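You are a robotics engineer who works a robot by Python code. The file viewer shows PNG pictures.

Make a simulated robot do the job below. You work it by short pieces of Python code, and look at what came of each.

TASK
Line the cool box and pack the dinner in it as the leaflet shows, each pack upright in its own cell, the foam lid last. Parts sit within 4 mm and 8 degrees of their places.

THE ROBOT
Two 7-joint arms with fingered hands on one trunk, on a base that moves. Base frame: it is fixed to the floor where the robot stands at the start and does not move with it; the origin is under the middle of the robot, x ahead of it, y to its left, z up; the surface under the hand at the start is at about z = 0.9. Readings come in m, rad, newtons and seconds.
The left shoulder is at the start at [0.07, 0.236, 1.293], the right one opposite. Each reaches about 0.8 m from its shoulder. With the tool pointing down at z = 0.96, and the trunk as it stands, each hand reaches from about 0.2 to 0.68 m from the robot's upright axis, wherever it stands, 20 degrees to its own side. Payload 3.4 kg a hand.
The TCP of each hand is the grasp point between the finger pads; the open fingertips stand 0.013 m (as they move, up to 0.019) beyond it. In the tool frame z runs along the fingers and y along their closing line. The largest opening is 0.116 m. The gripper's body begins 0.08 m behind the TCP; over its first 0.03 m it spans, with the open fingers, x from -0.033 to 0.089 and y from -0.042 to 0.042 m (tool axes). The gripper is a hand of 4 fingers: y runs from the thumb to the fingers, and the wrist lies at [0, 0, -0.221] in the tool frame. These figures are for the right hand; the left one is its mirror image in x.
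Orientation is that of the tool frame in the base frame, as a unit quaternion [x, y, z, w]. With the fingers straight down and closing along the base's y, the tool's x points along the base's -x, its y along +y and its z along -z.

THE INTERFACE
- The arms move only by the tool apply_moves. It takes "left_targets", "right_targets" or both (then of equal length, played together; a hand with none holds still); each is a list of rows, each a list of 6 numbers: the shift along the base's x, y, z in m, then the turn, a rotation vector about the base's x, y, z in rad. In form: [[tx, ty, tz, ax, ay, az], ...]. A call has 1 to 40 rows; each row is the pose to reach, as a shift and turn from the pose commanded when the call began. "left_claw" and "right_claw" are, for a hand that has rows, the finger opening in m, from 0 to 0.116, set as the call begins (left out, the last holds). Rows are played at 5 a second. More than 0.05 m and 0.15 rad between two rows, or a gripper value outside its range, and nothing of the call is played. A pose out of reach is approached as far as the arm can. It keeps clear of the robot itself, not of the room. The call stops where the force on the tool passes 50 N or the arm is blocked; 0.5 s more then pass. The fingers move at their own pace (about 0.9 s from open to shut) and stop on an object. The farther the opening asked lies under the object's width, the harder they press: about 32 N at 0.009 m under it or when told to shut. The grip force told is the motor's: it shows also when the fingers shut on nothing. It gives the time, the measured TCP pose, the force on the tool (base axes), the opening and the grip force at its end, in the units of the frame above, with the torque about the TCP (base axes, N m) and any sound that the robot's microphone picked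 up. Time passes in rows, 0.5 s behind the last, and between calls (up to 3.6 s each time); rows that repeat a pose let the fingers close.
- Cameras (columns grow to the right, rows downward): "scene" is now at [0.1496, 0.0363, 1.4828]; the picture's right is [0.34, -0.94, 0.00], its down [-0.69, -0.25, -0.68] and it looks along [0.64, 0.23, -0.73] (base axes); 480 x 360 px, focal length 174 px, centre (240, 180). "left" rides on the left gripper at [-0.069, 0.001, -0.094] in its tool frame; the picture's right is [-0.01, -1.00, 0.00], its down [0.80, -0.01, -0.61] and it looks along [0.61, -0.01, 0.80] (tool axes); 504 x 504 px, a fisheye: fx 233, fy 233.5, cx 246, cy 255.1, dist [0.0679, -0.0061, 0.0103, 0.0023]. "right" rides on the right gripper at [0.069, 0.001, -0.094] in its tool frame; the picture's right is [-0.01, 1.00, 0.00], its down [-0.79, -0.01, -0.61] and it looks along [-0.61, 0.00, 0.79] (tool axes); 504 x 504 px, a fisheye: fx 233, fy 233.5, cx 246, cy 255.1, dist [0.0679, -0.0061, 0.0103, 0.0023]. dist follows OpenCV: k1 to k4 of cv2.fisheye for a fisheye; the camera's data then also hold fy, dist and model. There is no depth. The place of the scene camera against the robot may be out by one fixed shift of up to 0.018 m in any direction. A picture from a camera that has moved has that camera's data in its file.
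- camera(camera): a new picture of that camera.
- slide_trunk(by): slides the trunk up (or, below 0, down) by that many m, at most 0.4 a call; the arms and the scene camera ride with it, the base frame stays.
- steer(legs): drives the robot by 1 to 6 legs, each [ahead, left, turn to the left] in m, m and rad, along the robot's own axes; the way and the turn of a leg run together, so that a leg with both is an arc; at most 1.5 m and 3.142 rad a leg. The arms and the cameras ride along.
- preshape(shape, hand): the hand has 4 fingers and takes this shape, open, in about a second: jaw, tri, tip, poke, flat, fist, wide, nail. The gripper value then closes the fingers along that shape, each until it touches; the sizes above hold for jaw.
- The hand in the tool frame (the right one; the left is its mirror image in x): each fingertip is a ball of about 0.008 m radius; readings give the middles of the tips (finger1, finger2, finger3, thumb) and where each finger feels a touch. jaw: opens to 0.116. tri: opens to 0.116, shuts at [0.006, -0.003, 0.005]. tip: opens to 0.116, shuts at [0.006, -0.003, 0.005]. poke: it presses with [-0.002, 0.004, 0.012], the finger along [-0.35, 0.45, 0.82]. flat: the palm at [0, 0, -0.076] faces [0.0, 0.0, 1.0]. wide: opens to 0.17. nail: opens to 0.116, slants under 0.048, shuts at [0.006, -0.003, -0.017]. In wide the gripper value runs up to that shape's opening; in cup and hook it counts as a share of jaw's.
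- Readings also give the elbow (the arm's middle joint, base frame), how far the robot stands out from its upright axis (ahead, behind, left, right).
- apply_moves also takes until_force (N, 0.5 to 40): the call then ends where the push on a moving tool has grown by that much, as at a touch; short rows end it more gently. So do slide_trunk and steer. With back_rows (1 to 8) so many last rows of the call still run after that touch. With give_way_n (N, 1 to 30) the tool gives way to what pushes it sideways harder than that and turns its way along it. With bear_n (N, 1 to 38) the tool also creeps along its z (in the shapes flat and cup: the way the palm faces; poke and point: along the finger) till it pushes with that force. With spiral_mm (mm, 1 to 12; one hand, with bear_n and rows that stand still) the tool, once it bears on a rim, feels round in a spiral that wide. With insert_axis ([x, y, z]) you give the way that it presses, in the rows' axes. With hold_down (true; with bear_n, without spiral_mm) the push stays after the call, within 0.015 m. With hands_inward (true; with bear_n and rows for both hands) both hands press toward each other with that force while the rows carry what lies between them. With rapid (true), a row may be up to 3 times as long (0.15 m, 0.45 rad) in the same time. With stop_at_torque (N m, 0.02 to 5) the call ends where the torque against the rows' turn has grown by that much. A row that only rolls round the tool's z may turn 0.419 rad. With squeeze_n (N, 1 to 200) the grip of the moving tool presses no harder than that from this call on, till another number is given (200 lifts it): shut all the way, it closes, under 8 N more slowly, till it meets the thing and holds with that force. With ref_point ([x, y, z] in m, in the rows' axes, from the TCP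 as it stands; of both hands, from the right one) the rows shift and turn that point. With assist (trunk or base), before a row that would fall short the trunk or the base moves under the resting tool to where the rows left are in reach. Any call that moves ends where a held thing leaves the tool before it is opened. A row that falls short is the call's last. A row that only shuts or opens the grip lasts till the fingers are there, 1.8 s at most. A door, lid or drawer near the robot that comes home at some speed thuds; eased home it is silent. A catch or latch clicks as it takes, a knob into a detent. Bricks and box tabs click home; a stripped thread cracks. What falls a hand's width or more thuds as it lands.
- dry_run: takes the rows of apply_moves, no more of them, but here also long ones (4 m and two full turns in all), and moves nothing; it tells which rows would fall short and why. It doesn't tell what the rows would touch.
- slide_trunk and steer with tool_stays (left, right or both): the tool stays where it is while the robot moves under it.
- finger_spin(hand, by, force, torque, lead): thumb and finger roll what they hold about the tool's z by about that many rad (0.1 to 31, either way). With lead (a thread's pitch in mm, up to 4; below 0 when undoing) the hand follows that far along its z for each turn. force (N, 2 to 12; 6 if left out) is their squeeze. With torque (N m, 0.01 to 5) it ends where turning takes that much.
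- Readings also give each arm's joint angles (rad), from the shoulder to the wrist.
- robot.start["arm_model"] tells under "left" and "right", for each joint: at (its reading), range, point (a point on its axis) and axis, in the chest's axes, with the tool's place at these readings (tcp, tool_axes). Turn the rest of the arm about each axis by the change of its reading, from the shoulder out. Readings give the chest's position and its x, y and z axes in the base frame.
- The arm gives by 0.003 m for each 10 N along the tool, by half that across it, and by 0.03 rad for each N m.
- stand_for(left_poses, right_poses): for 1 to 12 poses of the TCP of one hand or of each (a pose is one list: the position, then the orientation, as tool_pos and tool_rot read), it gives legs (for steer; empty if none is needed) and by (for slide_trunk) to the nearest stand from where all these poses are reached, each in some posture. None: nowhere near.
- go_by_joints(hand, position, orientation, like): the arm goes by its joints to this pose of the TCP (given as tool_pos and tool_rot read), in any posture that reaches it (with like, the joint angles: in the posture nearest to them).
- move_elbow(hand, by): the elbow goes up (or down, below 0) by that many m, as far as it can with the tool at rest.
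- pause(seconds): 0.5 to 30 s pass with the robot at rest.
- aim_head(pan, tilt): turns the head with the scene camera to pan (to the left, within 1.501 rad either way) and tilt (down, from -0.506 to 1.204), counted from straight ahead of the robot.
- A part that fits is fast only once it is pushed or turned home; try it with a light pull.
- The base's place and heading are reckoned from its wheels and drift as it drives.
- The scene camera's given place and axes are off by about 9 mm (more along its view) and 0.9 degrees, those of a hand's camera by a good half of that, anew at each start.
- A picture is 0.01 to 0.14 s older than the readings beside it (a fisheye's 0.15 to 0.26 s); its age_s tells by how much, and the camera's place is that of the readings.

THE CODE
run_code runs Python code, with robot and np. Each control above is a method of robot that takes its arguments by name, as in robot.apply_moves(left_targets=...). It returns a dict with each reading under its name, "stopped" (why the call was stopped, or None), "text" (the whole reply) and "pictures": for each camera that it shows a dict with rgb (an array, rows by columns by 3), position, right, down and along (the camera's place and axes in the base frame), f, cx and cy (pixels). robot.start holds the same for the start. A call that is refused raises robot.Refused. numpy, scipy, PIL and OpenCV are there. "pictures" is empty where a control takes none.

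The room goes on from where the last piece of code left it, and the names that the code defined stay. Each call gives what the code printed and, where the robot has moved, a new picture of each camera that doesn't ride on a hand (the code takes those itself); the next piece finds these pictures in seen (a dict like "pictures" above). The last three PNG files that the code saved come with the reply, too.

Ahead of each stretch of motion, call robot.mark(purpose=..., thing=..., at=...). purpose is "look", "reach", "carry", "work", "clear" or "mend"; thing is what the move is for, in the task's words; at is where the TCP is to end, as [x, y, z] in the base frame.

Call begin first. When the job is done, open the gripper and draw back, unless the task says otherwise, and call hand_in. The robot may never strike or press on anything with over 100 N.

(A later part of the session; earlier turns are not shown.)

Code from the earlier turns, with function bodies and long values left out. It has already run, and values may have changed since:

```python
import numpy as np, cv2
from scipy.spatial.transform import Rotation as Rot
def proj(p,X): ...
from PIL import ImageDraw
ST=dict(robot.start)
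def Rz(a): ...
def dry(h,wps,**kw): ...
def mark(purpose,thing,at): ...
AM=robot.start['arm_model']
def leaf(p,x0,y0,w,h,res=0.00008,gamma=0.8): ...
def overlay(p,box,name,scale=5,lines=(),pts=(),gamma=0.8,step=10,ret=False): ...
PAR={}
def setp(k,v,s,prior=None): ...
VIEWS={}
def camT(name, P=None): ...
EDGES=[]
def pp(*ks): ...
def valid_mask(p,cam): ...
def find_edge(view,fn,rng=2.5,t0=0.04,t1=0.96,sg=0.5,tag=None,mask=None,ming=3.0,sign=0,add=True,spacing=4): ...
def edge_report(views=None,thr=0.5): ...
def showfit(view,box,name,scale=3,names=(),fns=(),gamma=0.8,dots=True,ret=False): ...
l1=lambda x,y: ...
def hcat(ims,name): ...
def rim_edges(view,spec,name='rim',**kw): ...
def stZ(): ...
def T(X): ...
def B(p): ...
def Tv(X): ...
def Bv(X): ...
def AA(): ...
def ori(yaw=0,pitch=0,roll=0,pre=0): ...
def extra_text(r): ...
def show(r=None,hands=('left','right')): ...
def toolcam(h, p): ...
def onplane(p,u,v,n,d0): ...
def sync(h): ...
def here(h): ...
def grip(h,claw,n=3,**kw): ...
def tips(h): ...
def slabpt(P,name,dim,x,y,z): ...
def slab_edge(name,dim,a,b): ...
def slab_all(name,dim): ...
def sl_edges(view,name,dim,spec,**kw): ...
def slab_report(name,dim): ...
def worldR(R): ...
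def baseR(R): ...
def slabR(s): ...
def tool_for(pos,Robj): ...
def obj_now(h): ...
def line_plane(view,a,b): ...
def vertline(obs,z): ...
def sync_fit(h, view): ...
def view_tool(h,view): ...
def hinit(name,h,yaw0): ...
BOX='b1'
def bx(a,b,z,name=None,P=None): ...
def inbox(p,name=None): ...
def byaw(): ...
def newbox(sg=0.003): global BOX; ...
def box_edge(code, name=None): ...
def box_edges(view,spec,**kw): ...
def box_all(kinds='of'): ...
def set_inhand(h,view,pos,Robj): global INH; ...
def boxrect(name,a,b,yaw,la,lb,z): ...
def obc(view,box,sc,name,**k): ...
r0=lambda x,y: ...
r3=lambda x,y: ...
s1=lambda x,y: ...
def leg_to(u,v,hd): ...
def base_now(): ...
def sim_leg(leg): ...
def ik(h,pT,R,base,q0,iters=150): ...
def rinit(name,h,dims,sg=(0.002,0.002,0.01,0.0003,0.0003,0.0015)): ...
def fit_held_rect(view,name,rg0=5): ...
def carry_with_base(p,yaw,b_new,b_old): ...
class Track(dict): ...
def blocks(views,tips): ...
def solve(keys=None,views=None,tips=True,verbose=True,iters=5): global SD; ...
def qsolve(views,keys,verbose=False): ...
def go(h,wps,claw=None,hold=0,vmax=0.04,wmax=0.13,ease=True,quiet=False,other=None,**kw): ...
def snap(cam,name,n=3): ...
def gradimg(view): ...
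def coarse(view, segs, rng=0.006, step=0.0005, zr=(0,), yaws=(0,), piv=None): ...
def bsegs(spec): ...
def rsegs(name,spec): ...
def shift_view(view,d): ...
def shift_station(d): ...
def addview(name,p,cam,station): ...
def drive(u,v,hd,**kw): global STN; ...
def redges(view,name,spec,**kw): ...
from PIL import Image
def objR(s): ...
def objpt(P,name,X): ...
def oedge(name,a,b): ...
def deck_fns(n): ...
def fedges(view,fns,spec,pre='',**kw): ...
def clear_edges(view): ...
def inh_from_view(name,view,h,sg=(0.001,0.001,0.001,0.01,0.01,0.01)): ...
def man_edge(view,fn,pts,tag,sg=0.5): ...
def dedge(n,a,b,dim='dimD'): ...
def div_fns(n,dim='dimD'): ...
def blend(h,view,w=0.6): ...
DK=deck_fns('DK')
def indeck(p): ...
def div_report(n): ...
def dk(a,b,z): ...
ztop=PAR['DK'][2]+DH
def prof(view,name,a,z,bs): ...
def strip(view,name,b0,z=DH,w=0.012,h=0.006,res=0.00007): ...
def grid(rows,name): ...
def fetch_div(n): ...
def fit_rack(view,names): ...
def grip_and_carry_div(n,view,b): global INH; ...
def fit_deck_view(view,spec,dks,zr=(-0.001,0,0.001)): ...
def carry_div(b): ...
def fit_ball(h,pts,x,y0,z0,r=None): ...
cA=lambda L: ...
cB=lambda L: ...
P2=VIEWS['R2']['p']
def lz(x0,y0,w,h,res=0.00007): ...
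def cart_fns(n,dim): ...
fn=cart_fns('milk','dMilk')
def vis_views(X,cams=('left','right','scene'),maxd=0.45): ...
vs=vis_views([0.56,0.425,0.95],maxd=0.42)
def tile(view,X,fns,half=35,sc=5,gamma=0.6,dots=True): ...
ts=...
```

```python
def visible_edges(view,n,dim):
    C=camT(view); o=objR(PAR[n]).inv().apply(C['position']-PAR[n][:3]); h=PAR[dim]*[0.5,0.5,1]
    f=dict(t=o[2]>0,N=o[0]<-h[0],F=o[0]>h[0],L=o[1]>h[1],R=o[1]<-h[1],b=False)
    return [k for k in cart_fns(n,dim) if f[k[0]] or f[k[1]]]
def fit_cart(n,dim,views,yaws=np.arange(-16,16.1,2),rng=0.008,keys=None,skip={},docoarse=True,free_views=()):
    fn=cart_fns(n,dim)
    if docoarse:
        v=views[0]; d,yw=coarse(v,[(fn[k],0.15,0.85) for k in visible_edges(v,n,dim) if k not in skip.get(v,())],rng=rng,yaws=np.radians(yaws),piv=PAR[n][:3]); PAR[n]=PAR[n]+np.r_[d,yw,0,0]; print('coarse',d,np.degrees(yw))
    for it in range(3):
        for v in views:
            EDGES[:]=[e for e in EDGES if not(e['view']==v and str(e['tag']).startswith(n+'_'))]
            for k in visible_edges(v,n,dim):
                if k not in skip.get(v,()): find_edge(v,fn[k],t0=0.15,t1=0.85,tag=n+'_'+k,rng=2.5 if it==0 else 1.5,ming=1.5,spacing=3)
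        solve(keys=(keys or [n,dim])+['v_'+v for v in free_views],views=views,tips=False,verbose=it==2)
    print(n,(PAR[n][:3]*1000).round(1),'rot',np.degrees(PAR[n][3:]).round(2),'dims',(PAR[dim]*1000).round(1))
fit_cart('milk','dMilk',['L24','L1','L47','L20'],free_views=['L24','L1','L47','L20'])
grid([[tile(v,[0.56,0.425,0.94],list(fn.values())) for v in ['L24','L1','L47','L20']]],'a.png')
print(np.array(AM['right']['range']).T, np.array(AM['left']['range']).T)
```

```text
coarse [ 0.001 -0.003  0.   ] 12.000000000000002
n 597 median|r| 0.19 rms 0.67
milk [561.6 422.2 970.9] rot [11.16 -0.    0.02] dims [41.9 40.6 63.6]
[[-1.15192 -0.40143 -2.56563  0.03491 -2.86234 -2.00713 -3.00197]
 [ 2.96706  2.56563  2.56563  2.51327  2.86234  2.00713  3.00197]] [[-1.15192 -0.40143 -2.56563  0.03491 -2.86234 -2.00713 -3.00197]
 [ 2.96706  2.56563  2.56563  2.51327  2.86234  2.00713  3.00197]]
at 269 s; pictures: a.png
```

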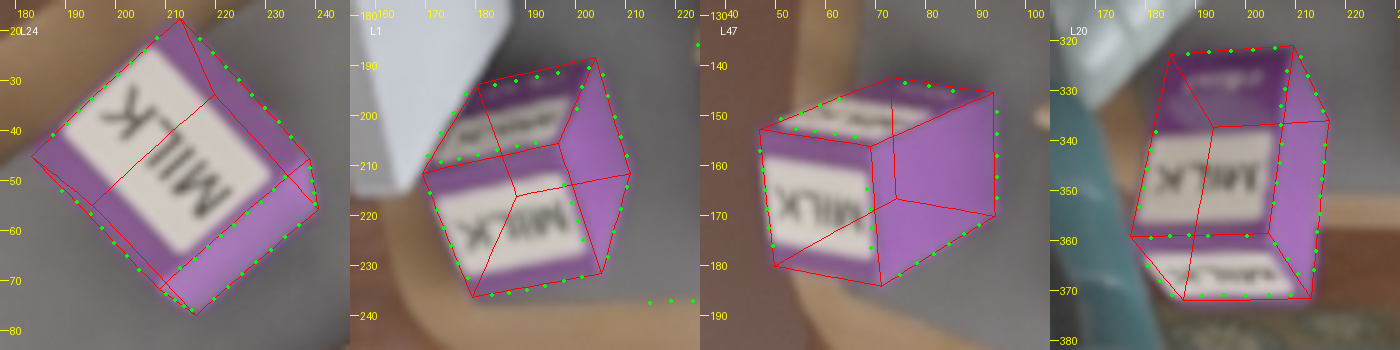

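```python
p,R=here('left'); Rg=ori(90+np.degrees(PAR['milk'][3])); hov=np.r_[PAR['milk'][:2],1.002]
wp=[(np.array([0.625,0.16,1.075]),ori(45),0.045),(hov+[0.005,-0.03,0.06],Rg,0.045),(hov+[0,0,0.018],Rg,0.02),(hov,Rg,0.008)]
d=dry('left',[(p+[0,0,0.085],R,0.035)]+wp)
mark('clear','green divider',p+[0,0,0.09])
grip('left',0.011,n=1,quiet=True)
go('left',[(p+[0,0,0.02],R,0.012),(p+[0,0,0.085],R,0.035)],quiet=True)
mark('reach','milk carton',hov+[0,0,-0.033])
r=go('left',wp,claw=0.056,hold=1)
```

```text
22 rows: every row is in reach
left fingertips at the last pose, as now bent (base frame): [[0.348, 0.608, 0.999], [0.368, 0.575, 0.999], [0.381, 0.583, 0.999], [0.361, 0.614, 0.999]]
left err mm [0.  0.6 1.3] deg [ 0.16 -0.01  0.02]
t 276.9 stopped: no
left T [0.5616 0.4228 1.0033] F [ 0.6 -0.   0.1] M [ 0.   -0.02 -0.03] open 0.0555 grip 0.1 q [ 1.22  2.26 -1.64  2.25 -1.62  1.16  0.64]
at 277 s; pictures: scene
```

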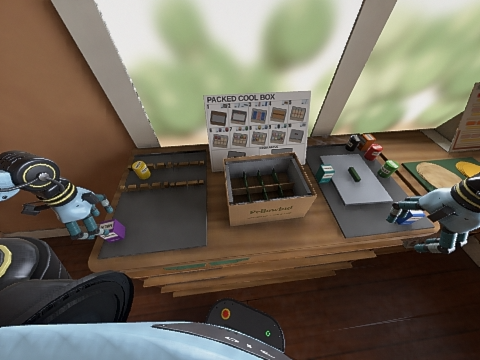

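```python
snap('left','L67'); snap('scene','S67')
fn=cart_fns('milk','dMilk')
grid([[tile('L67',PAR['milk'][:3]-[0,0,0.02],list(fn.values()),75,6,dots=False)]],'a.png')
overlay(VIEWS['S67']['p'],(215,140,325,235),'b.png',8,gamma=0.6)
```

```text
L67 tool [0.5618 0.4243 1.0028] vs cmd mm [0.2 2.1 0.8] deg [ 0.33 -0.04 -0.  ]
at 277 s; pictures: a.png, b.png
```

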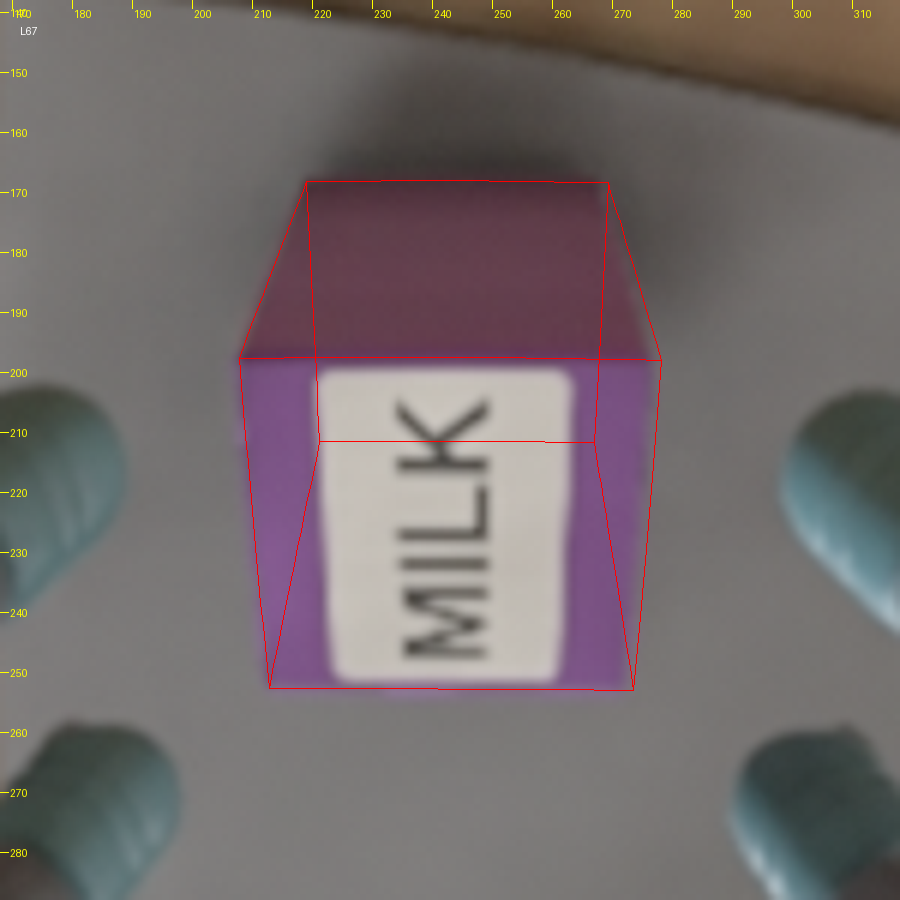

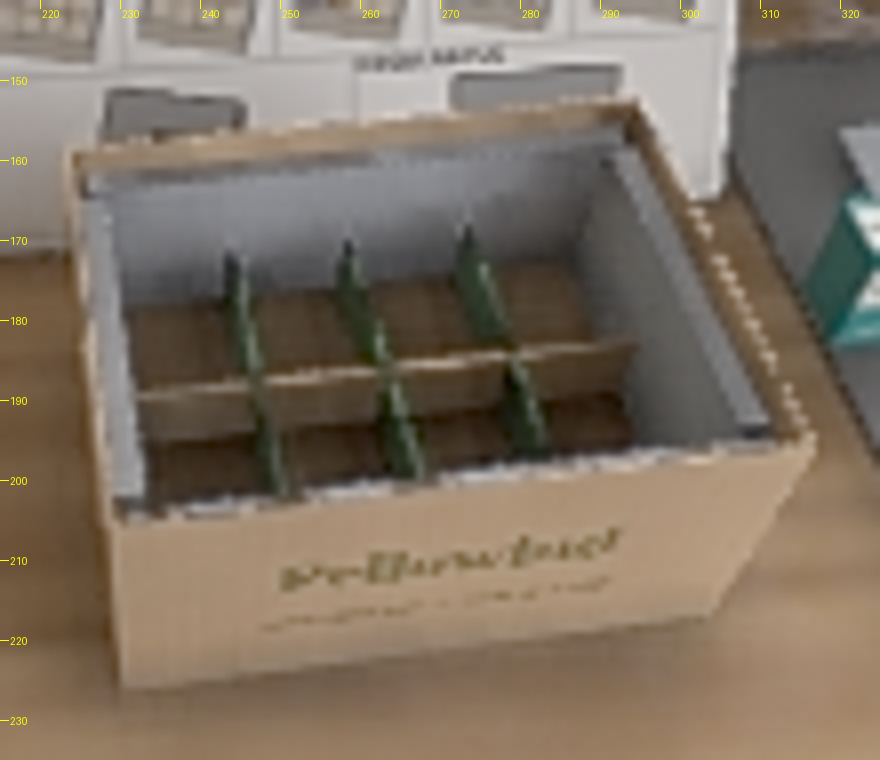

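```python
fit_cart('milk','dMilk',['L67','L24','L1','L47','L20'],docoarse=False,free_views=['L67','L24','L1','L47','L20'])
tp,Rw=view_tool('left','L67'); print(tp,here('left')[0],(1000*Rw.inv().apply(PAR['milk'][:3]-tp)).round(1))
grid([[tile('L67',PAR['milk'][:3]-[0,0,0.02],list(fn.values()),60,7)]],'a.png')
```

```text
n 653 median|r| 0.2 rms 0.7
milk [561.4 422.6 970.7] rot [11.74 -0.06  0.04] dims [42.5 39.1 64.9]
[0.5619863 0.4262646 1.0050943] [0.56159594 0.42221434 1.002     ] [ 3.6  1.3 34.3]
at 277 s; pictures: a.png
```

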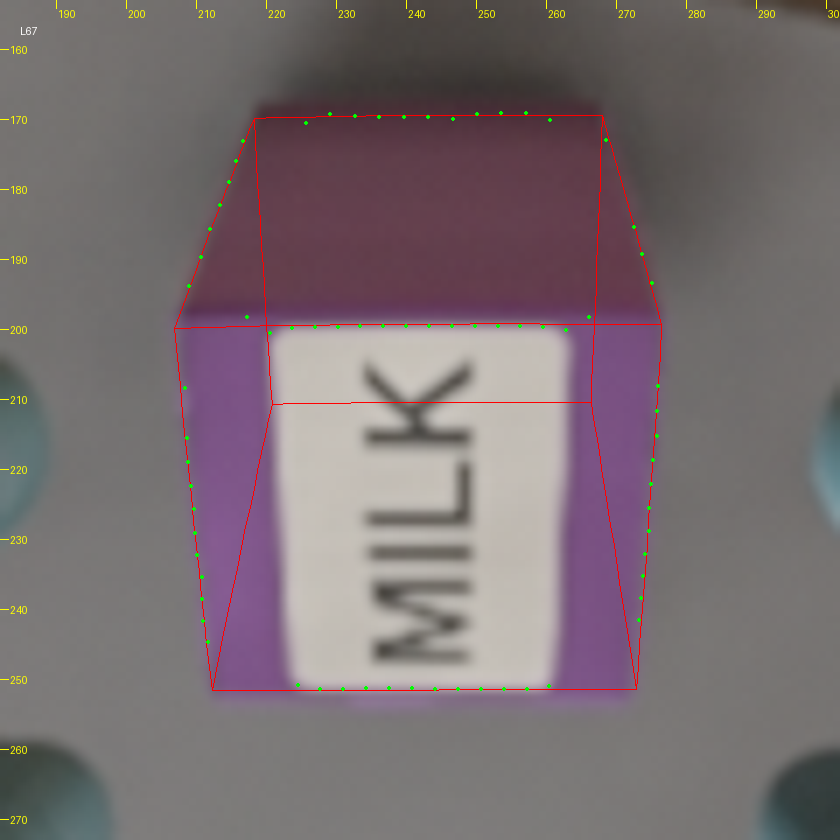

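```python
def man_pts(view,n,dim,obs,sg=0.5,tag=None):
    # obs: {(sx,sy,sz):(px,py)}, sz 0 = top, 1 = bottom
    tag=tag or n+'_pts'; EDGES[:]=[x for x in EDGES if not(x['view']==view and x['tag']==tag)]
    K=np.array(list(obs),float); px=np.array(list(obs.values()),float); K2=np.r_[K,K]
    f=lambda P,t,K2=K2: objpt(P,n,K2[np.asarray(t).astype(int)]*P[dim]*[0.5,0.5,-1])
    EDGES.append(dict(view=view,fn=f,t=np.arange(len(K2)),px=np.r_[px,px],n=np.array([[1.,0]]*len(K)+[[0,1.]]*len(K)),sg=sg,tag=tag))
EDGES[:]=[e for e in EDGES if not(e['view']=='L67' and e['tag'] in('milk_tL','milk_tR','milk_bL'))]
c=lambda x,y:(182+x/7,153+y/7)
man_pts('L67','milk','dMilk',{(-1,1,0):(207.4,197.8),(1,1,0):(276.6,197.8),(-1,-1,0):(212,253),(1,-1,0):(272.8,253),(-1,1,1):(218.3,167.7),(1,1,1):(268,167.7)},0.4)
for v in ['L24','L1','L47','L20']: EDGES[:]=[e for e in EDGES if not(e['view']==v and e['tag'] in('milk_tL','milk_tR'))]
solve(keys=['milk','dMilk','v_L67'],views=['L67','L24','L1','L47','L20'],tips=False); pp('milk','dMilk','v_L67')
tp,Rw=view_tool('left','L67'); print(tp,here('left')[0],(1000*Rw.inv().apply(PAR['milk'][:3]-tp)).round(1))
grid([[tile('L67',PAR['milk'][:3]-[0,0,0.02],list(fn.values()),60,7)]],'a.png')
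```

```text
n 584 median|r| 0.18 rms 0.57
milk [561.5 422.4 969.4 196.    0.    0.5] +- [0.1 0.2 0.3 4.1 1.  1. ]
dMilk [41.9 40.9 63.2] +- [0.2 0.3 0.4]
v_L67 [ 0.6 -0.8 -0.4  0.3  0.4  0.5] +- [0.3 0.3 0.6 1.4 1.4 1.4]
[0.56219361 0.42533525 1.00264529] [0.56159594 0.42221434 1.002     ] [ 3.   1.3 33.2]
at 277 s; pictures: a.png
```

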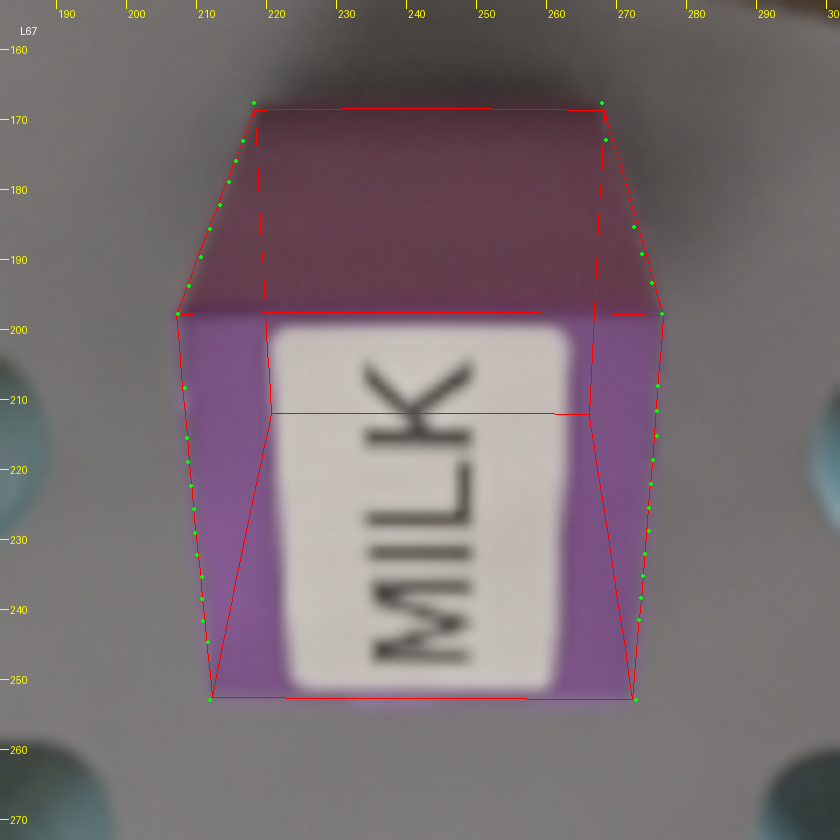

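```python
blend('left','L67',0.75)
g=np.r_[PAR['milk'][:2],0.969]; Rg=ori(90+np.degrees(PAR['milk'][3]))
r=go('left',[(g+[0,0,0.02],Rg,0.008),(g,Rg,0.008)],hold=1)
```

```text
left err mm [ 1.4 -0.9  0.8] deg [-0.25 -0.06 -0.05]
t 278.5 stopped: no
left T [0.5629 0.4215 0.9698] F [ 0.1  0.5 -0.6] M [-0.01 -0.01 -0.01] open 0.0555 grip 0.0 q [ 1.19  2.19 -1.73  2.21 -1.67  1.06  0.66]
at 278 s; pictures: scene
```

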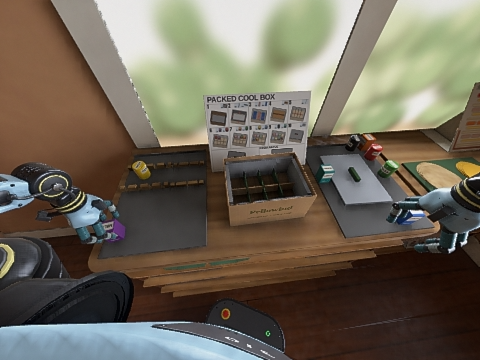

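```python
snap('left','L68')
grid([[tile('L68',PAR['milk'][:3]-[0,0,0.01],list(fn.values()),75,6,dots=False)]],'a.png')
```

```text
L68 tool [0.5629 0.4222 0.9699] vs cmd mm [ 1.3 -0.2  0.9] deg [-0.23  0.09 -0.03]
at 278 s; pictures: a.png
```

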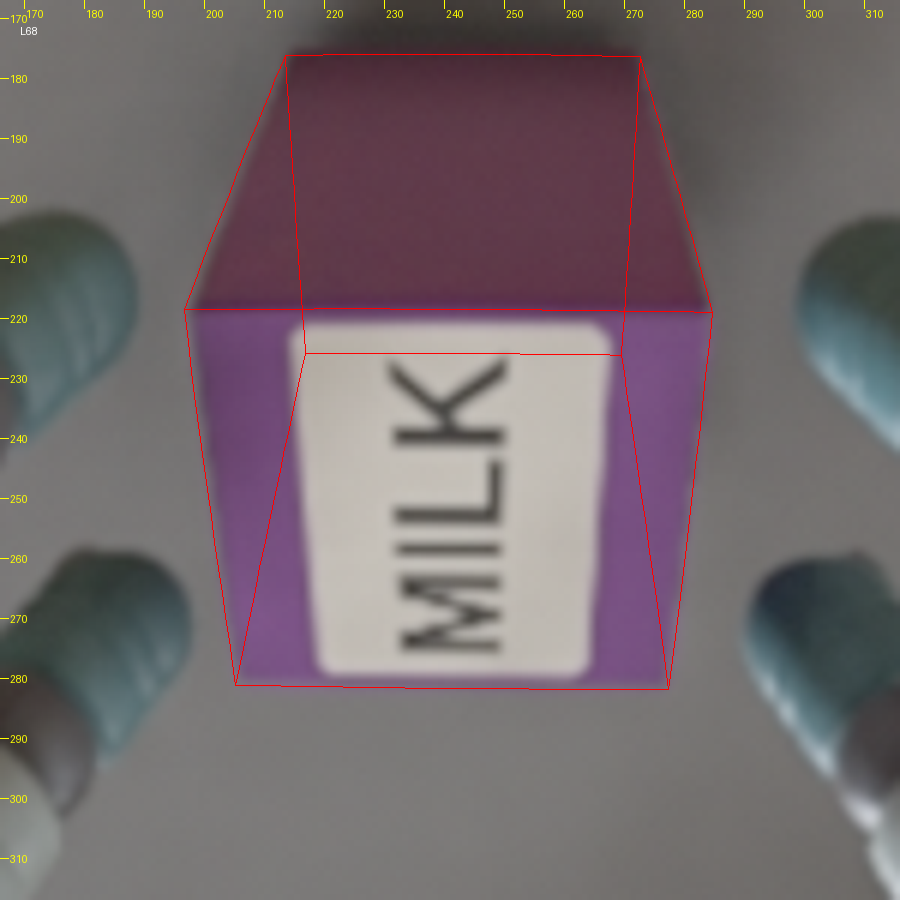

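```python
tp,Rw=view_tool('left','L68'); print((1000*Rw.inv().apply(PAR['milk'][:3]-tp)).round(1))
sync_fit('left','L68'); p,R=here('left')
r=go('left',[(g+[0.0002,0.0002,0],R)],claw=0.0,hold=4,squeeze_n=12); print(ST['left_touch'],ST['left_fingertips'])
```

```text
[-0.5  1.3  0.5]
left err mm [ 0.2 -1.1 -0.4] deg [-0.02 -0.15 -0.01]
t 279.9 stopped: no
left T [0.5619 0.4215 0.9686] F [ 0.1 -0.   0.9] M [ 0.02 -0.02  0.01] open 0.0375 grip 12.1 q [ 1.19  2.2  -1.73  2.21 -1.67  1.06  0.66]
[[-0.0196, 0.0207, 0.0053], [0.0199, 0.0206, 0.0051], [0.0192, -0.0212, 0.0045], [-0.0183, -0.0212, 0.0047]] [[-0.0188, 0.0264, 0.0043], [0.0184, 0.0269, 0.0049], [0.0191, -0.0261, 0.0043], [-0.0188, -0.0263, 0.004]]
at 280 s; pictures: scene
```

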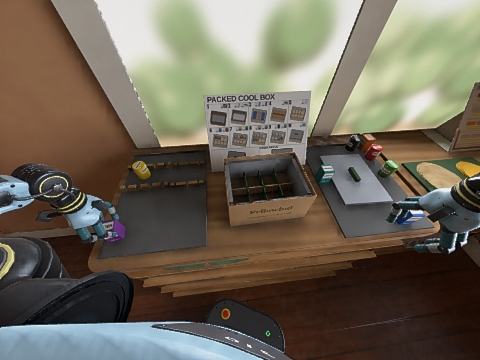

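```python
snap('left','L69')
grid([[tile('L69',PAR['milk'][:3]-[0,0,0.01],list(fn.values()),75,6,dots=False)]],'a.png')
```

```text
L69 tool [0.5623 0.4219 0.9686] vs cmd mm [ 0.6 -0.7 -0.4] deg [-0.04  0.   -0.09]
at 280 s; pictures: a.png
```

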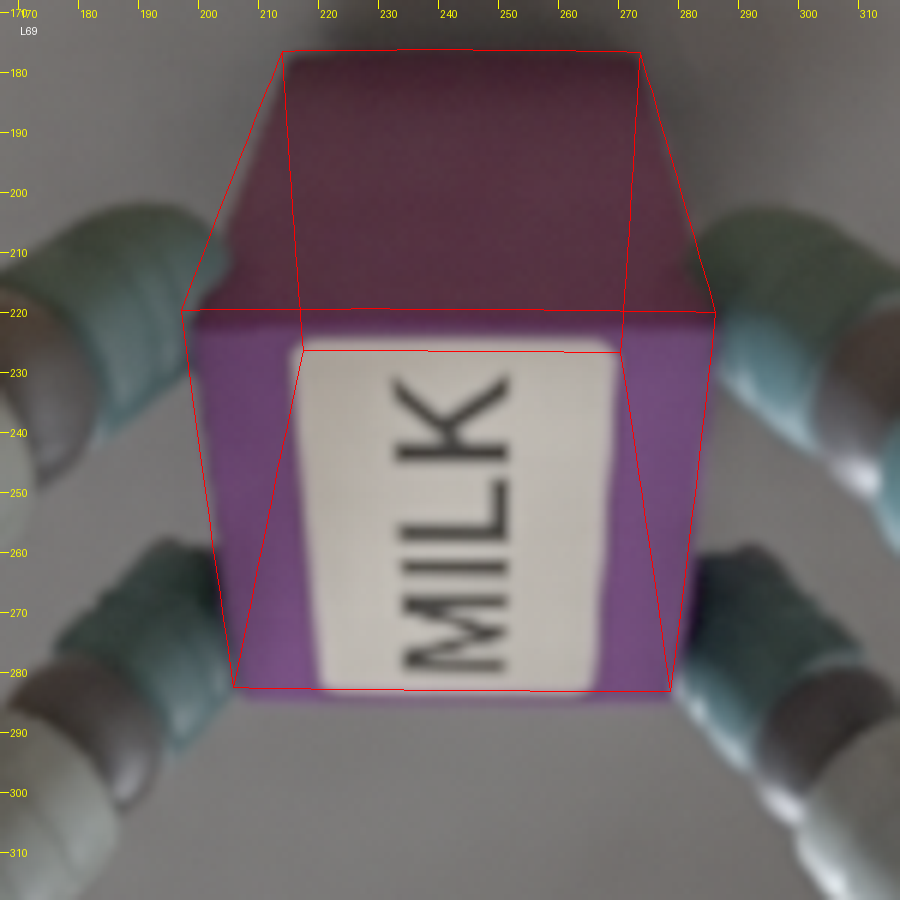

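```python
def cell(a,b,z): return 0.5*(bx(a,b,z)+dk(a,b,z))
RC=Rz(0.5*(PAR[BOX][2]+PAR['DK'][3])); ZD=0.942
def incell(p): return RC.inv().apply(np.asarray(p)-cell(0,0,ZD))
def pack_pose(a,b,dim,phi,gap,psi=0):
    # pose of the pack's top centre; its top leans toward the spine by phi (deg); its lower bottom edge is gap above the deck
    w,w2,H=PAR[dim]; s=np.sign(a); Rl=Rot.from_rotvec([np.radians(psi),-s*np.radians(phi),0]); Ro=RC*Rl
    piv=np.array([-s*w/2,0,-H]); return cell(a-s*w/2,b,ZD+gap)-Ro.apply(piv),Ro
def pack_report(n,dim,s):
    w,w2,H=PAR[dim]; piv=incell(objpt(PAR,n,[-s*w/2,0,-H])); rot=np.degrees((RC.inv()*objR(PAR[n])).as_rotvec())
    print('will stand at a %.1f b %.1f, gap %.1f mm, rot'%(1000*(piv[0]+s*w/2),1000*piv[1],1000*piv[2]),rot.round(2))
def finger_clear(h,tp,Rw,ytip):
    # least distance of the finger links (r 0.009) from the foam walls and the rim, mm
    y=np.array([ytip,np.interp(ytip,[.008,.021,.037],[.0179,.0298,.0432]),np.interp(ytip,[.008,.021,.037],[.0363,.0451,.0523])]); z=np.array([0.005,-0.0097,np.interp(ytip,[.008,.021,.037],[-.0327,-.036,-.040])])
    t=np.linspace(0,2,41); Y=np.interp(t,[0,1,2],y); Z=np.interp(t,[0,1,2],z); r=np.interp(t,[0,1,1.2,2],[.008,.008,.009,.0098]); out={}
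    X=np.concatenate([inbox(tp+Rw.apply(np.stack([sx*0.019+0*Y,sy*Y,Z],-1))) for sx in(-1,1) for sy in(-1,1)]); r=np.tile(r,4)
    for nm,ax,sg,fi,ri in [('back',0,1,.0829,.0965),('front',0,-1,.0824,.0965),('left',1,1,.1166,.1305),('right',1,-1,.1166,.1305)]:
        dd=lambda e,zt: np.where((e-sg*X[:,ax]<0)&(X[:,2]<zt),np.maximum(e-sg*X[:,ax],X[:,2]-zt),np.hypot(np.maximum(e-sg*X[:,ax],0),np.maximum(X[:,2]-zt,0)))-r
        out[nm]=round(1000*min(dd(fi,1.0208).min(),dd(ri,1.033).min()),1)
    return {k:float(v) for k,v in out.items() if v<20}
set_inhand('left','L69',PAR['milk'][:3]+[0,-0.0007,0.0008],Rz(PAR['milk'][3]))
tgt=(0.042,0.029)
for phi in (0,3,5,6):
    tp,Rb_=tool_for(*pack_pose(*tgt,'dMilk',phi,0)); print(phi,finger_clear('left',tp,worldR(Rb_),0.0265),finger_clear('left',tp,worldR(Rb_),0.0315))
pq,Rq=obj_now('left'); pf,Rf=pack_pose(*tgt,'dMilk',5,0.015)
wp=[tool_for(pos,Ro)+(vm,) for pos,Ro,vm in [(pq+[0,0,0.025],Rq,0.015),(pq+[0.02,-0.04,0.12],Rq,0.04),(np.array([0.65,0.16,1.125]),RC,0.045),(np.r_[pf[:2]+[0,0.008],1.118],Rf,0.04),(pf+[0,0,0.07],Rf,0.025),(pf+[0,0,0.02],Rf,0.02),(pf,Rf,0.008)]]
d=dry('left',wp)
mark('carry','milk carton',tool_for(*pack_pose(*tgt,'dMilk',5,0))[0])
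r=go('left',wp,hold=1); print(ST['left_touch'])
```

```text
tool [0.5623 0.4219 0.9686] in hand [ 0.   0.8 -1.6]
0 {'back': -6.6} {'back': -9.5}
3 {'back': -1.5} {'back': -4.7}
5 {'back': 1.9} {'back': -1.4}
6 {'back': 3.6} {'back': 0.4}
22 rows: every row is in reach
left fingertips at the last pose, as now bent (base frame): [[0.63, 0.213, 1.013], [0.645, 0.178, 1.013], [0.693, 0.2, 1.018], [0.678, 0.234, 1.018]]
left err mm [ 0.4 -1.9 -0.7] deg [-0.23 -0.1   0.26]
t 285.5 stopped: no
left T [ 0.6993 -0.0487  1.0195] F [-1.4 -0.2 -1.5] M [-0.01 -0.01  0.03] open 0.0376 grip 12.5 q [ 1.28  0.54 -1.35  1.51 -1.91  1.6   1.42]
[[-0.018, 0.0207, 0.0046], [0.0196, 0.0206, 0.0045], [0.0188, -0.0215, 0.0041], [-0.0187, -0.021, 0.0042]]
at 285 s; pictures: scene
```

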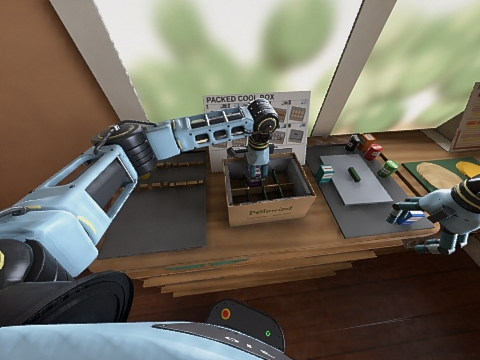

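```python
snap('left','L70')
for n,b in [('V1',0.058),('V2',0.0),('V3',-0.058)]: setp(n,list(dk(0,b,ztop))+[PAR['DK'][3],0,0],[0.0007,0.0007,0.0005,0.02,0.02,0.003])
VD={n:div_fns(n) for n in ['V1','V2','V3']}
inh_from_view('HM','L70','left',(0.002,0.002,0.002,0.03,0.03,0.03)); fn=cart_fns('HM','dMilk'); pack_report('HM','dMilk',1)
grid_fns=lambda: list(DK.values())+[VD[n][k] for n in VD for k in ('tL','tR')]
showfit('L70',(0,0,504,400),'a.png',2,fns=grid_fns()+box_all('o')+list(fn.values()),names=['WB','WL','WF'],gamma=0.6)
overlay(VIEWS['L70']['p'],(0,0,504,400),'b.png',2,step=20,gamma=0.6)
```

```text
L70 tool [ 0.6994 -0.0484  1.0192] vs cmd mm [ 0.5 -1.7 -1.1] deg [-0.12 -0.03  0.2 ]
will stand at a 42.4 b 27.1, gap 13.9 mm, rot [-0.11 -5.03  0.21]
at 285 s; pictures: a.png, b.png
```

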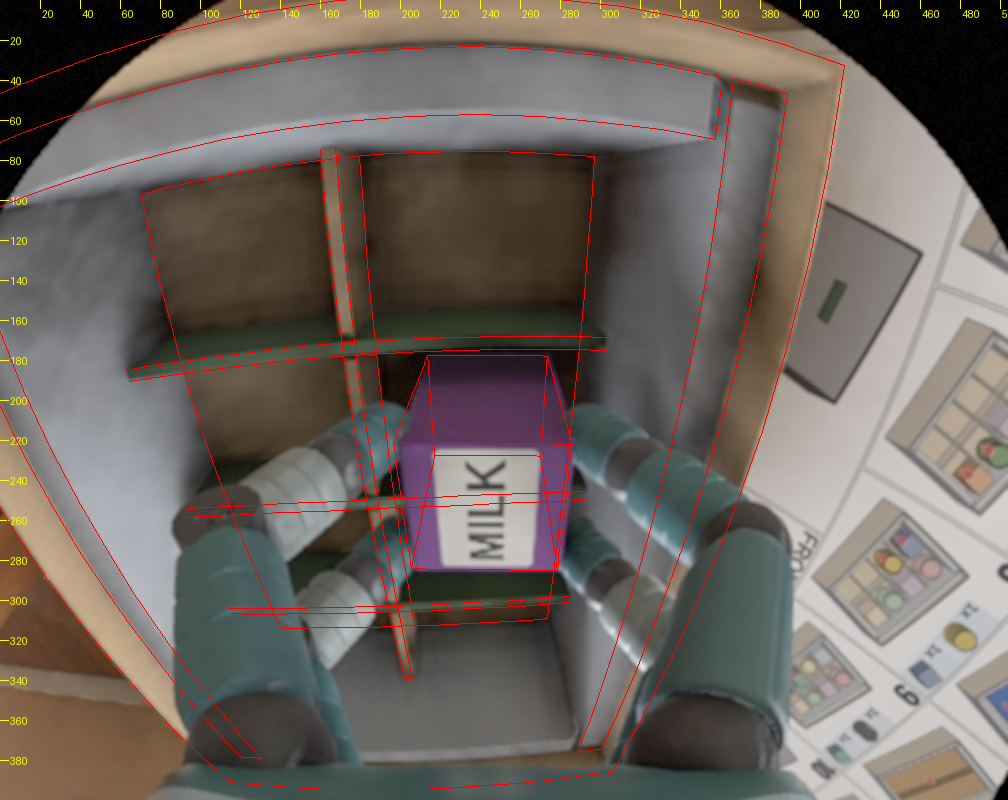

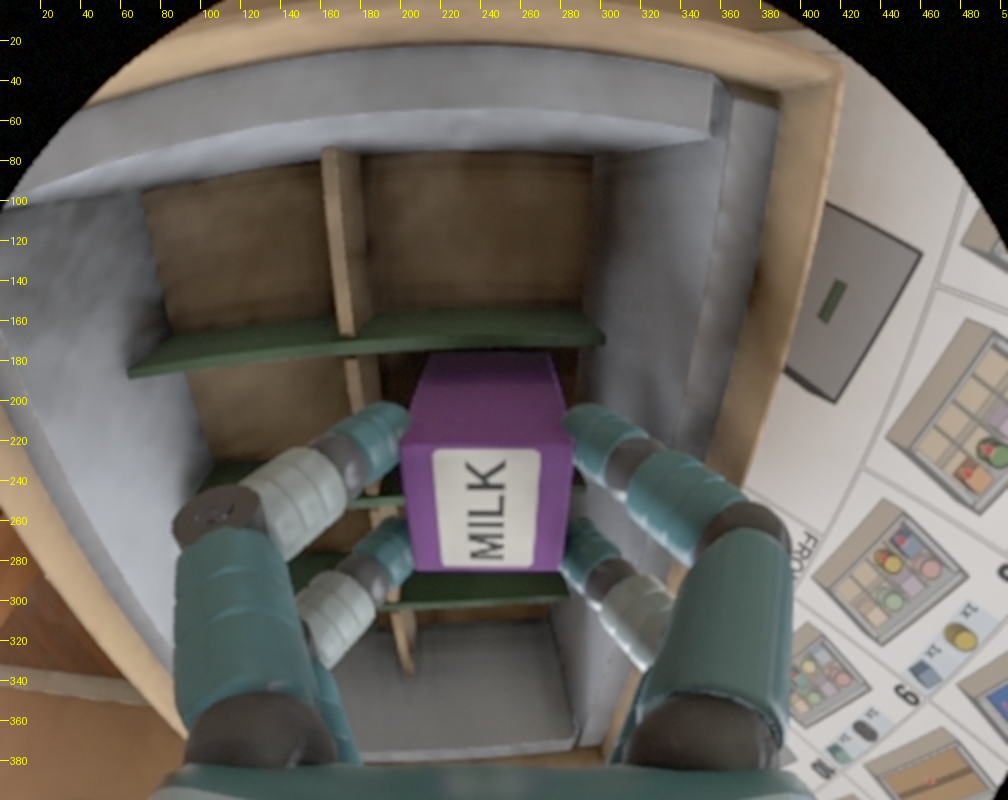

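```python
def fit_in_box(view,spec,dks,dvs,rng=0.004,free=()):
    segs=bsegs(spec)+[(DK[s],a,b) for s,a,b in dks]+[(VD[n][s],a,b) for n,s,a,b in dvs]
    d=coarse(view,segs,rng=rng,zr=(-0.002,-0.001,0,0.001,0.002)); shift_view(view,d)
    for it in range(2):
        box_edges(view,spec,rng=1.5); fedges(view,DK,dks,'DK',rng=1.8,ming=1.5)
        for i,(n,s,a,b) in enumerate(dvs): find_edge(view,VD[n][s],t0=a,t1=b,tag='dv%d'%i,rng=1.8,ming=1.5)
        qsolve([view],list(free),it==1)
    edge_report([view]); print('view shift',(1000*Tv(np.zeros(3))+1000*d).round(1)); pp('v_'+view)
fit_in_box('L70',[('Fo',0.7,0.95)],[('sN',0.78,0.98),('sF',0.78,0.98),('L',0.05,0.42),('L',0.55,0.95),('F',0.8,0.97),('N',0.8,0.97),('R',0.56,0.95),('sB',0.8,0.97)],[('V1','tR',0.03,0.45),('V1','tR',0.55,0.95),('V3','tR',0.52,0.95)],free=['V1','V3'])
showfit('L70',(0,0,504,400),'a.png',2,fns=grid_fns()+box_all('o'),names=['WB','WL','WF'],gamma=0.6)
overlay(VIEWS['L70']['p'],(185,165,305,295),'b.png',7,gamma=0.6)
```

```text
n 204 median|r| 0.21 rms 0.51
L70 DKN5 8 0.5 0.47
view shift [ 0.   0.5 -1. ]
v_L70 [-0.1  0.7 -0.2 -1.5  1.5  2.2] +- [0.2 0.2 0.1 1.1 1.2 1.2]
at 285 s; pictures: a.png, b.png
```

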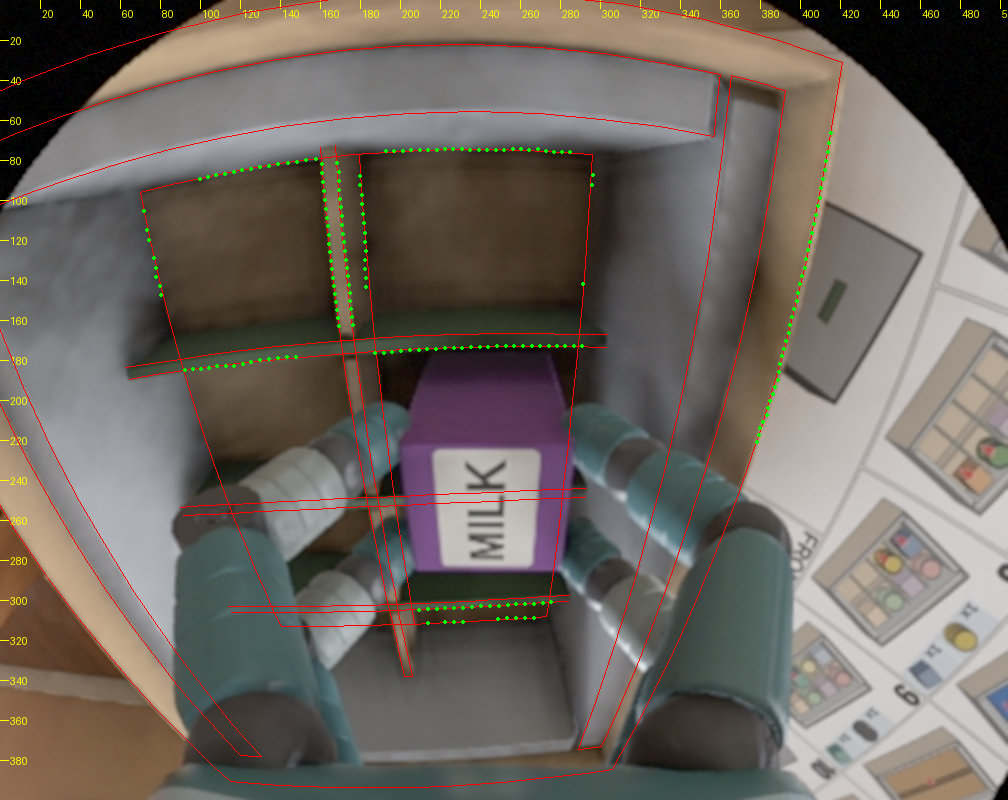

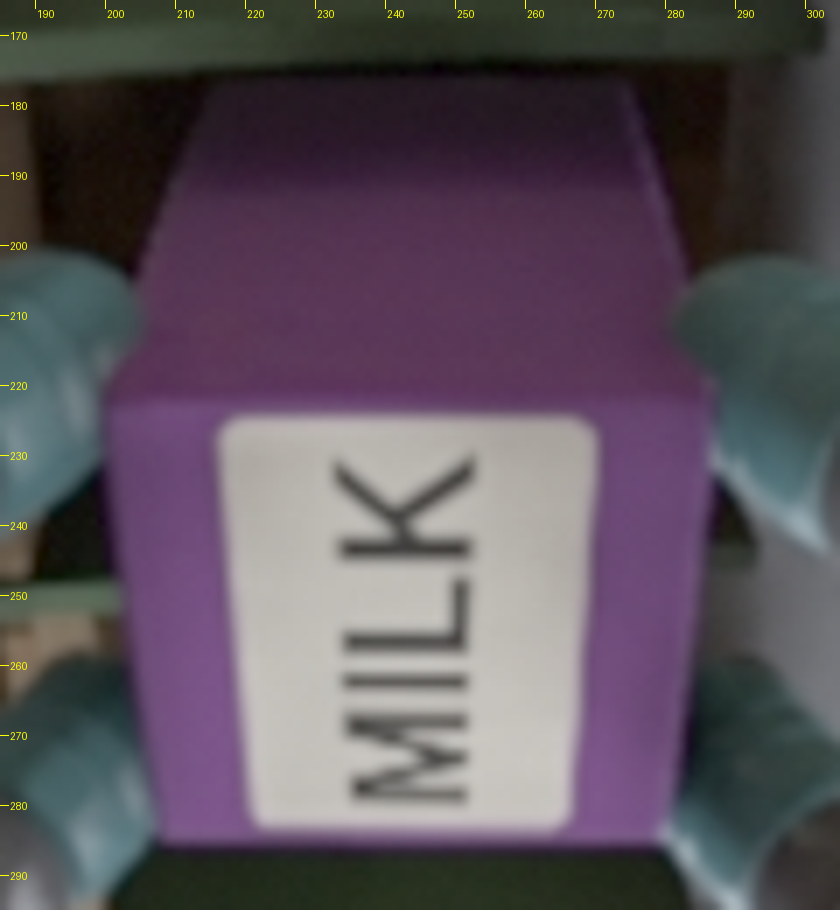

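```python
inh_from_view('HM','L70','left',(0.002,0.002,0.001,0.03,0.02,0.03)); fn=cart_fns('HM','dMilk')
man_pts('L70','HM','dMilk',{(-1,1,0):(199.2,222.3),(1,1,0):(287.3,222.3),(-1,-1,0):(207.2,285.7),(1,-1,0):(280,285.7),(-1,1,1):(215,176),(1,1,1):(275,176)},0.5)
solve(keys=['HM'],views=['L70'],tips=False); edge_report(['L70']); pack_report('HM','dMilk',1)
set_inhand('left','L70',PAR['HM'][:3],objR(PAR['HM']))
for phi in (5,6,7):
    tp,Rb_=tool_for(*pack_pose(*tgt,'dMilk',phi,0)); print(phi,finger_clear('left',tp,worldR(Rb_),0.0265),finger_clear('left',tp,worldR(Rb_),0.0305))
print(inbox(cell(0.042,0.029,1)))
```

```text
n 216 median|r| 0.22 rms 0.6
L70 DKN5 8 0.5 0.47
L70 HM_pts 12 0.09 0.67
will stand at a 43.6 b 27.8, gap 15.2 mm, rot [ 0.84 -5.52  0.65]
tool [ 0.6994 -0.049   1.0199] in hand [-0.3  0.1 -2.2]
5 {'back': 1.7} {'back': -0.8}
6 {'back': 3.4} {'back': 0.8}
7 {'back': 5.1} {'back': 2.5}
[0.04114799 0.0295878  1.        ]
at 285 s; pictures: none, as the robot has not moved
```

```python
wp=[tool_for(*pack_pose(*tgt,'dMilk',7,gp))+(vm,) for gp,vm in [(0.007,0.003),(-0.004,0.002)]]
r=go('left',wp,until_force=2.5,wmax=0.02)
def now_report(h,dim,s):
    po,Ro=obj_now(h); x=Ro.apply([1,0,0]); yw=np.arctan2(x[1],x[0]); rv=(Rz(yw).inv()*Ro).as_rotvec(); PAR['_n']=np.r_[po,yw,rv[:2]]; pack_report('_n',dim,s); del PAR['_n']
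now_report('left','dMilk',1); print(ST['left_touch'])
```

```text
left err mm [-1.2  1.6  7.2] deg [0.2  0.35 0.16]
t 287.6 stopped: stopped in row 8 (left hand): the force on the tool changed by as much as w
left T [ 0.6949 -0.0457  1.0083] F [-0.4  0.1 -0.2] M [0.   0.   0.01] open 0.0373 grip 12.4 q [ 1.26  0.56 -1.36  1.56 -1.94  1.57  1.44]
will stand at a 42.0 b 29.0, gap 3.2 mm, rot [ 0. -7.  0.]
[[-0.0184, 0.0206, 0.0045], [0.0192, 0.0211, 0.0049], [0.0179, -0.0213, 0.0041], [-0.0183, -0.0208, 0.0041]]
at 288 s; pictures: scene
```

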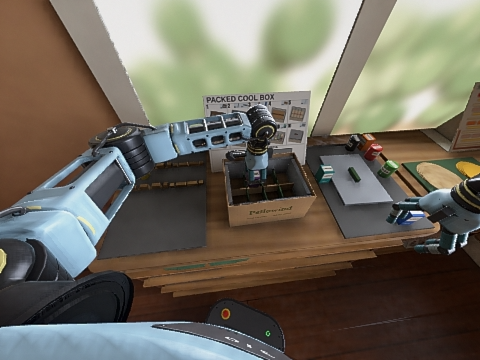

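```python
snap('left','L71')
fit_in_box('L71',[('Fo',0.7,0.95)],[('sN',0.78,0.98),('sF',0.78,0.98),('L',0.05,0.42),('L',0.55,0.95),('F',0.8,0.97),('N',0.8,0.97),('R',0.56,0.95),('sB',0.8,0.97)],[('V1','tR',0.03,0.45),('V1','tR',0.55,0.95),('V3','tR',0.52,0.95)])
inh_from_view('HM2','L71','left',(0.002,0.002,0.001,0.03,0.02,0.03)); fn=cart_fns('HM2','dMilk'); pack_report('HM2','dMilk',1)
print(finger_clear('left',*view_tool('left','L71'),0.0265),finger_clear('left',*view_tool('left','L71'),0.0305))
showfit('L71',(100,0,440,400),'a.png',2.4,fns=grid_fns()+box_all('o')+list(fn.values()),names=['WB','WL','WF'],gamma=0.6)
```

```text
L71 tool [ 0.6951 -0.0449  1.0084] vs cmd mm [-1.   2.3  0.1] deg [0.31 0.22 0.2 ]
n 216 median|r| 0.23 rms 0.49
L71 DKN5 8 0.76 0.34
view shift [ 0.  1. -1.]
v_L71 [-0.3  1.4 -0.4 -1.4  0.9  3.2] +- [0.2 0.2 0.1 0.9 1.2 1. ]
will stand at a 40.7 b 30.6, gap 4.5 mm, rot [ 0.25 -6.95  0.05]
{'back': 8.0} {'back': 5.5}
at 288 s; pictures: a.png
```

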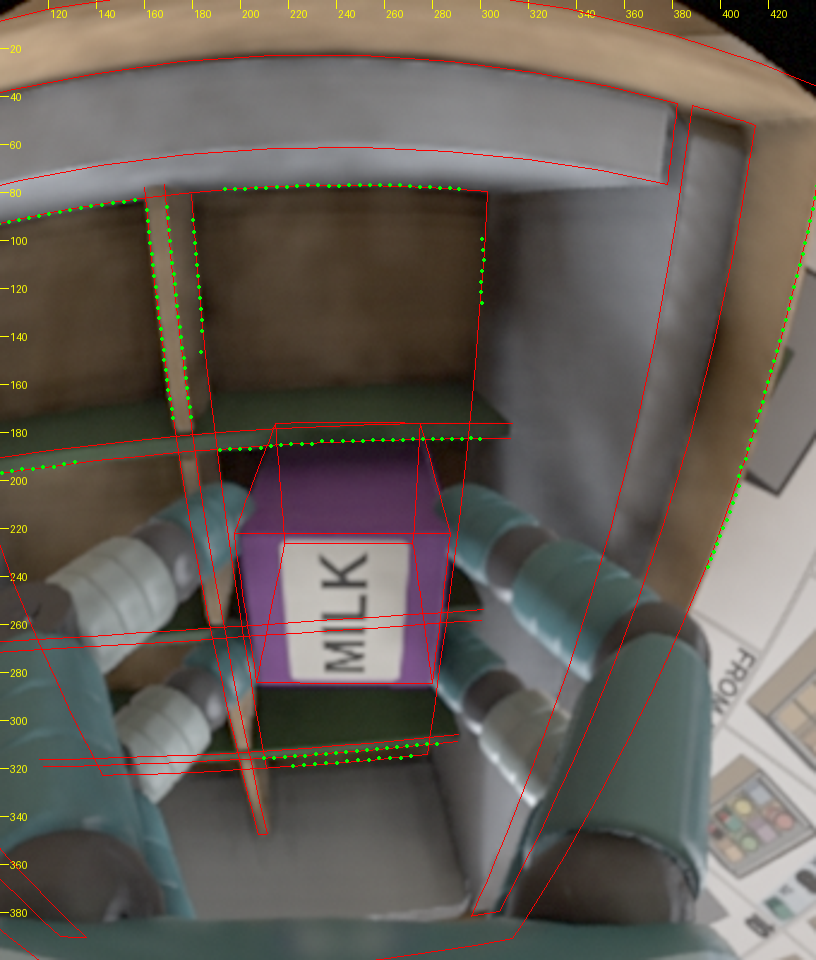

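```python
p,R=here('left'); dxy=RC.apply([0.0011,-0.0013,0])
r=go('left',[(p+dxy+[0,0,-0.001],R,0.001),(p+dxy+[0,0,-0.006],R,0.001)],until_force=3.5)
print('went down',1000*(p-here('left')[0]))
```

```text
left err mm [-0.9  2.9  6.9] deg [0.29 0.42 0.16]
t 289.1 stopped: stopped in row 5 (left hand): the force on the tool changed by as much as w
left T [ 0.6964 -0.0456  1.0092] F [-0.7 -0.4 -0.1] M [0.04 0.04 0.04] open 0.0373 grip 11.4 q [ 1.26  0.56 -1.36  1.55 -1.94  1.57  1.44]
went down [0. 0. 0.]
at 289 s; pictures: scene
```

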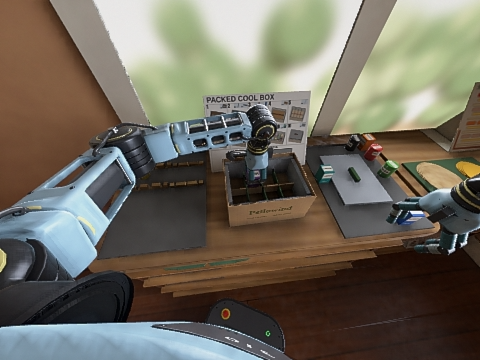

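```python
snap('left','L72')
fit_in_box('L72',[('Fo',0.7,0.95)],[('sN',0.78,0.98),('sF',0.78,0.98),('L',0.05,0.42),('L',0.55,0.95),('F',0.8,0.97),('N',0.8,0.97),('R',0.56,0.95),('sB',0.8,0.97)],[('V1','tR',0.03,0.45),('V1','tR',0.55,0.95),('V3','tR',0.52,0.95)])
inh_from_view('HM3','L72','left',(0.002,0.002,0.001,0.03,0.02,0.03)); fn=cart_fns('HM3','dMilk'); pack_report('HM3','dMilk',1)
print(finger_clear('left',*view_tool('left','L72'),0.0265),finger_clear('left',*view_tool('left','L72'),0.0305))
hcat([overlay(VIEWS[v]['p'],(185,165,305,295),'',5,gamma=0.6,ret=True) for v in ('L70','L72')],'b.png')
```

```text
L72 tool [ 0.6962 -0.0456  1.0089] vs cmd mm [0.1 1.6 0.6] deg [0.4  0.22 0.07]
n 210 median|r| 0.2 rms 0.48
L72 DKF4 7 -0.19 0.89
L72 DKN5 4 0.62 0.38
view shift [0.5 1.  0. ]
v_L72 [-0.7  0.9  0.  -1.2  0.6  1. ] +- [0.2 0.2 0.1 0.9 1.2 1. ]
will stand at a 41.3 b 30.2, gap 4.4 mm, rot [ 0.34 -6.85  0.  ]
{'back': 7.2} {'back': 4.7}
at 289 s; pictures: b.png
```

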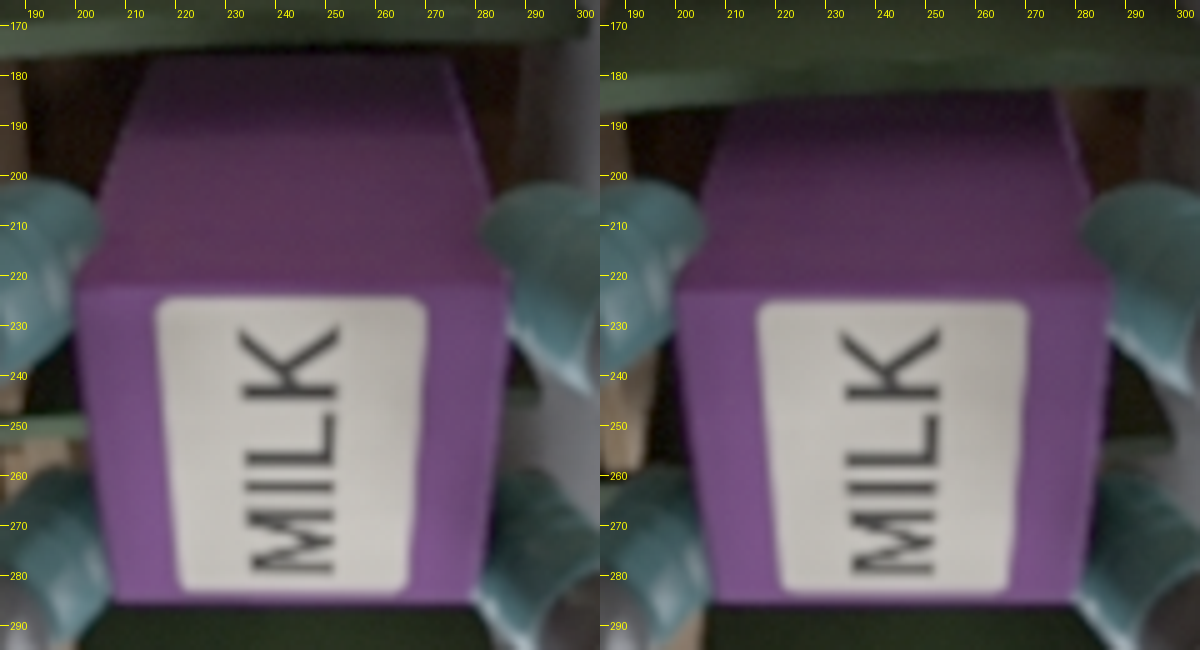

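```python
p,R=here('left')
mark('clear','milk carton',p+[0,0,0.07])
grip('left',0.046,n=2,quiet=True)
r=go('left',[(p+RC.apply([0.001,0,0.016]),R,0.004),(p+[0,0,0.07],R,0.025)],hold=1)
```

```text
left err mm [0.7 0.4 0.1] deg [0.24 0.1  0.16]
t 292.2 stopped: no
left T [ 0.6967 -0.0468  1.0784] F [-0.8  0.5  0. ] M [ 0.01  0.02 -0.01] open 0.0463 grip 0.1 q [ 1.37  0.56 -1.29  1.57 -1.86  1.71  1.44]
at 292 s; pictures: scene
```

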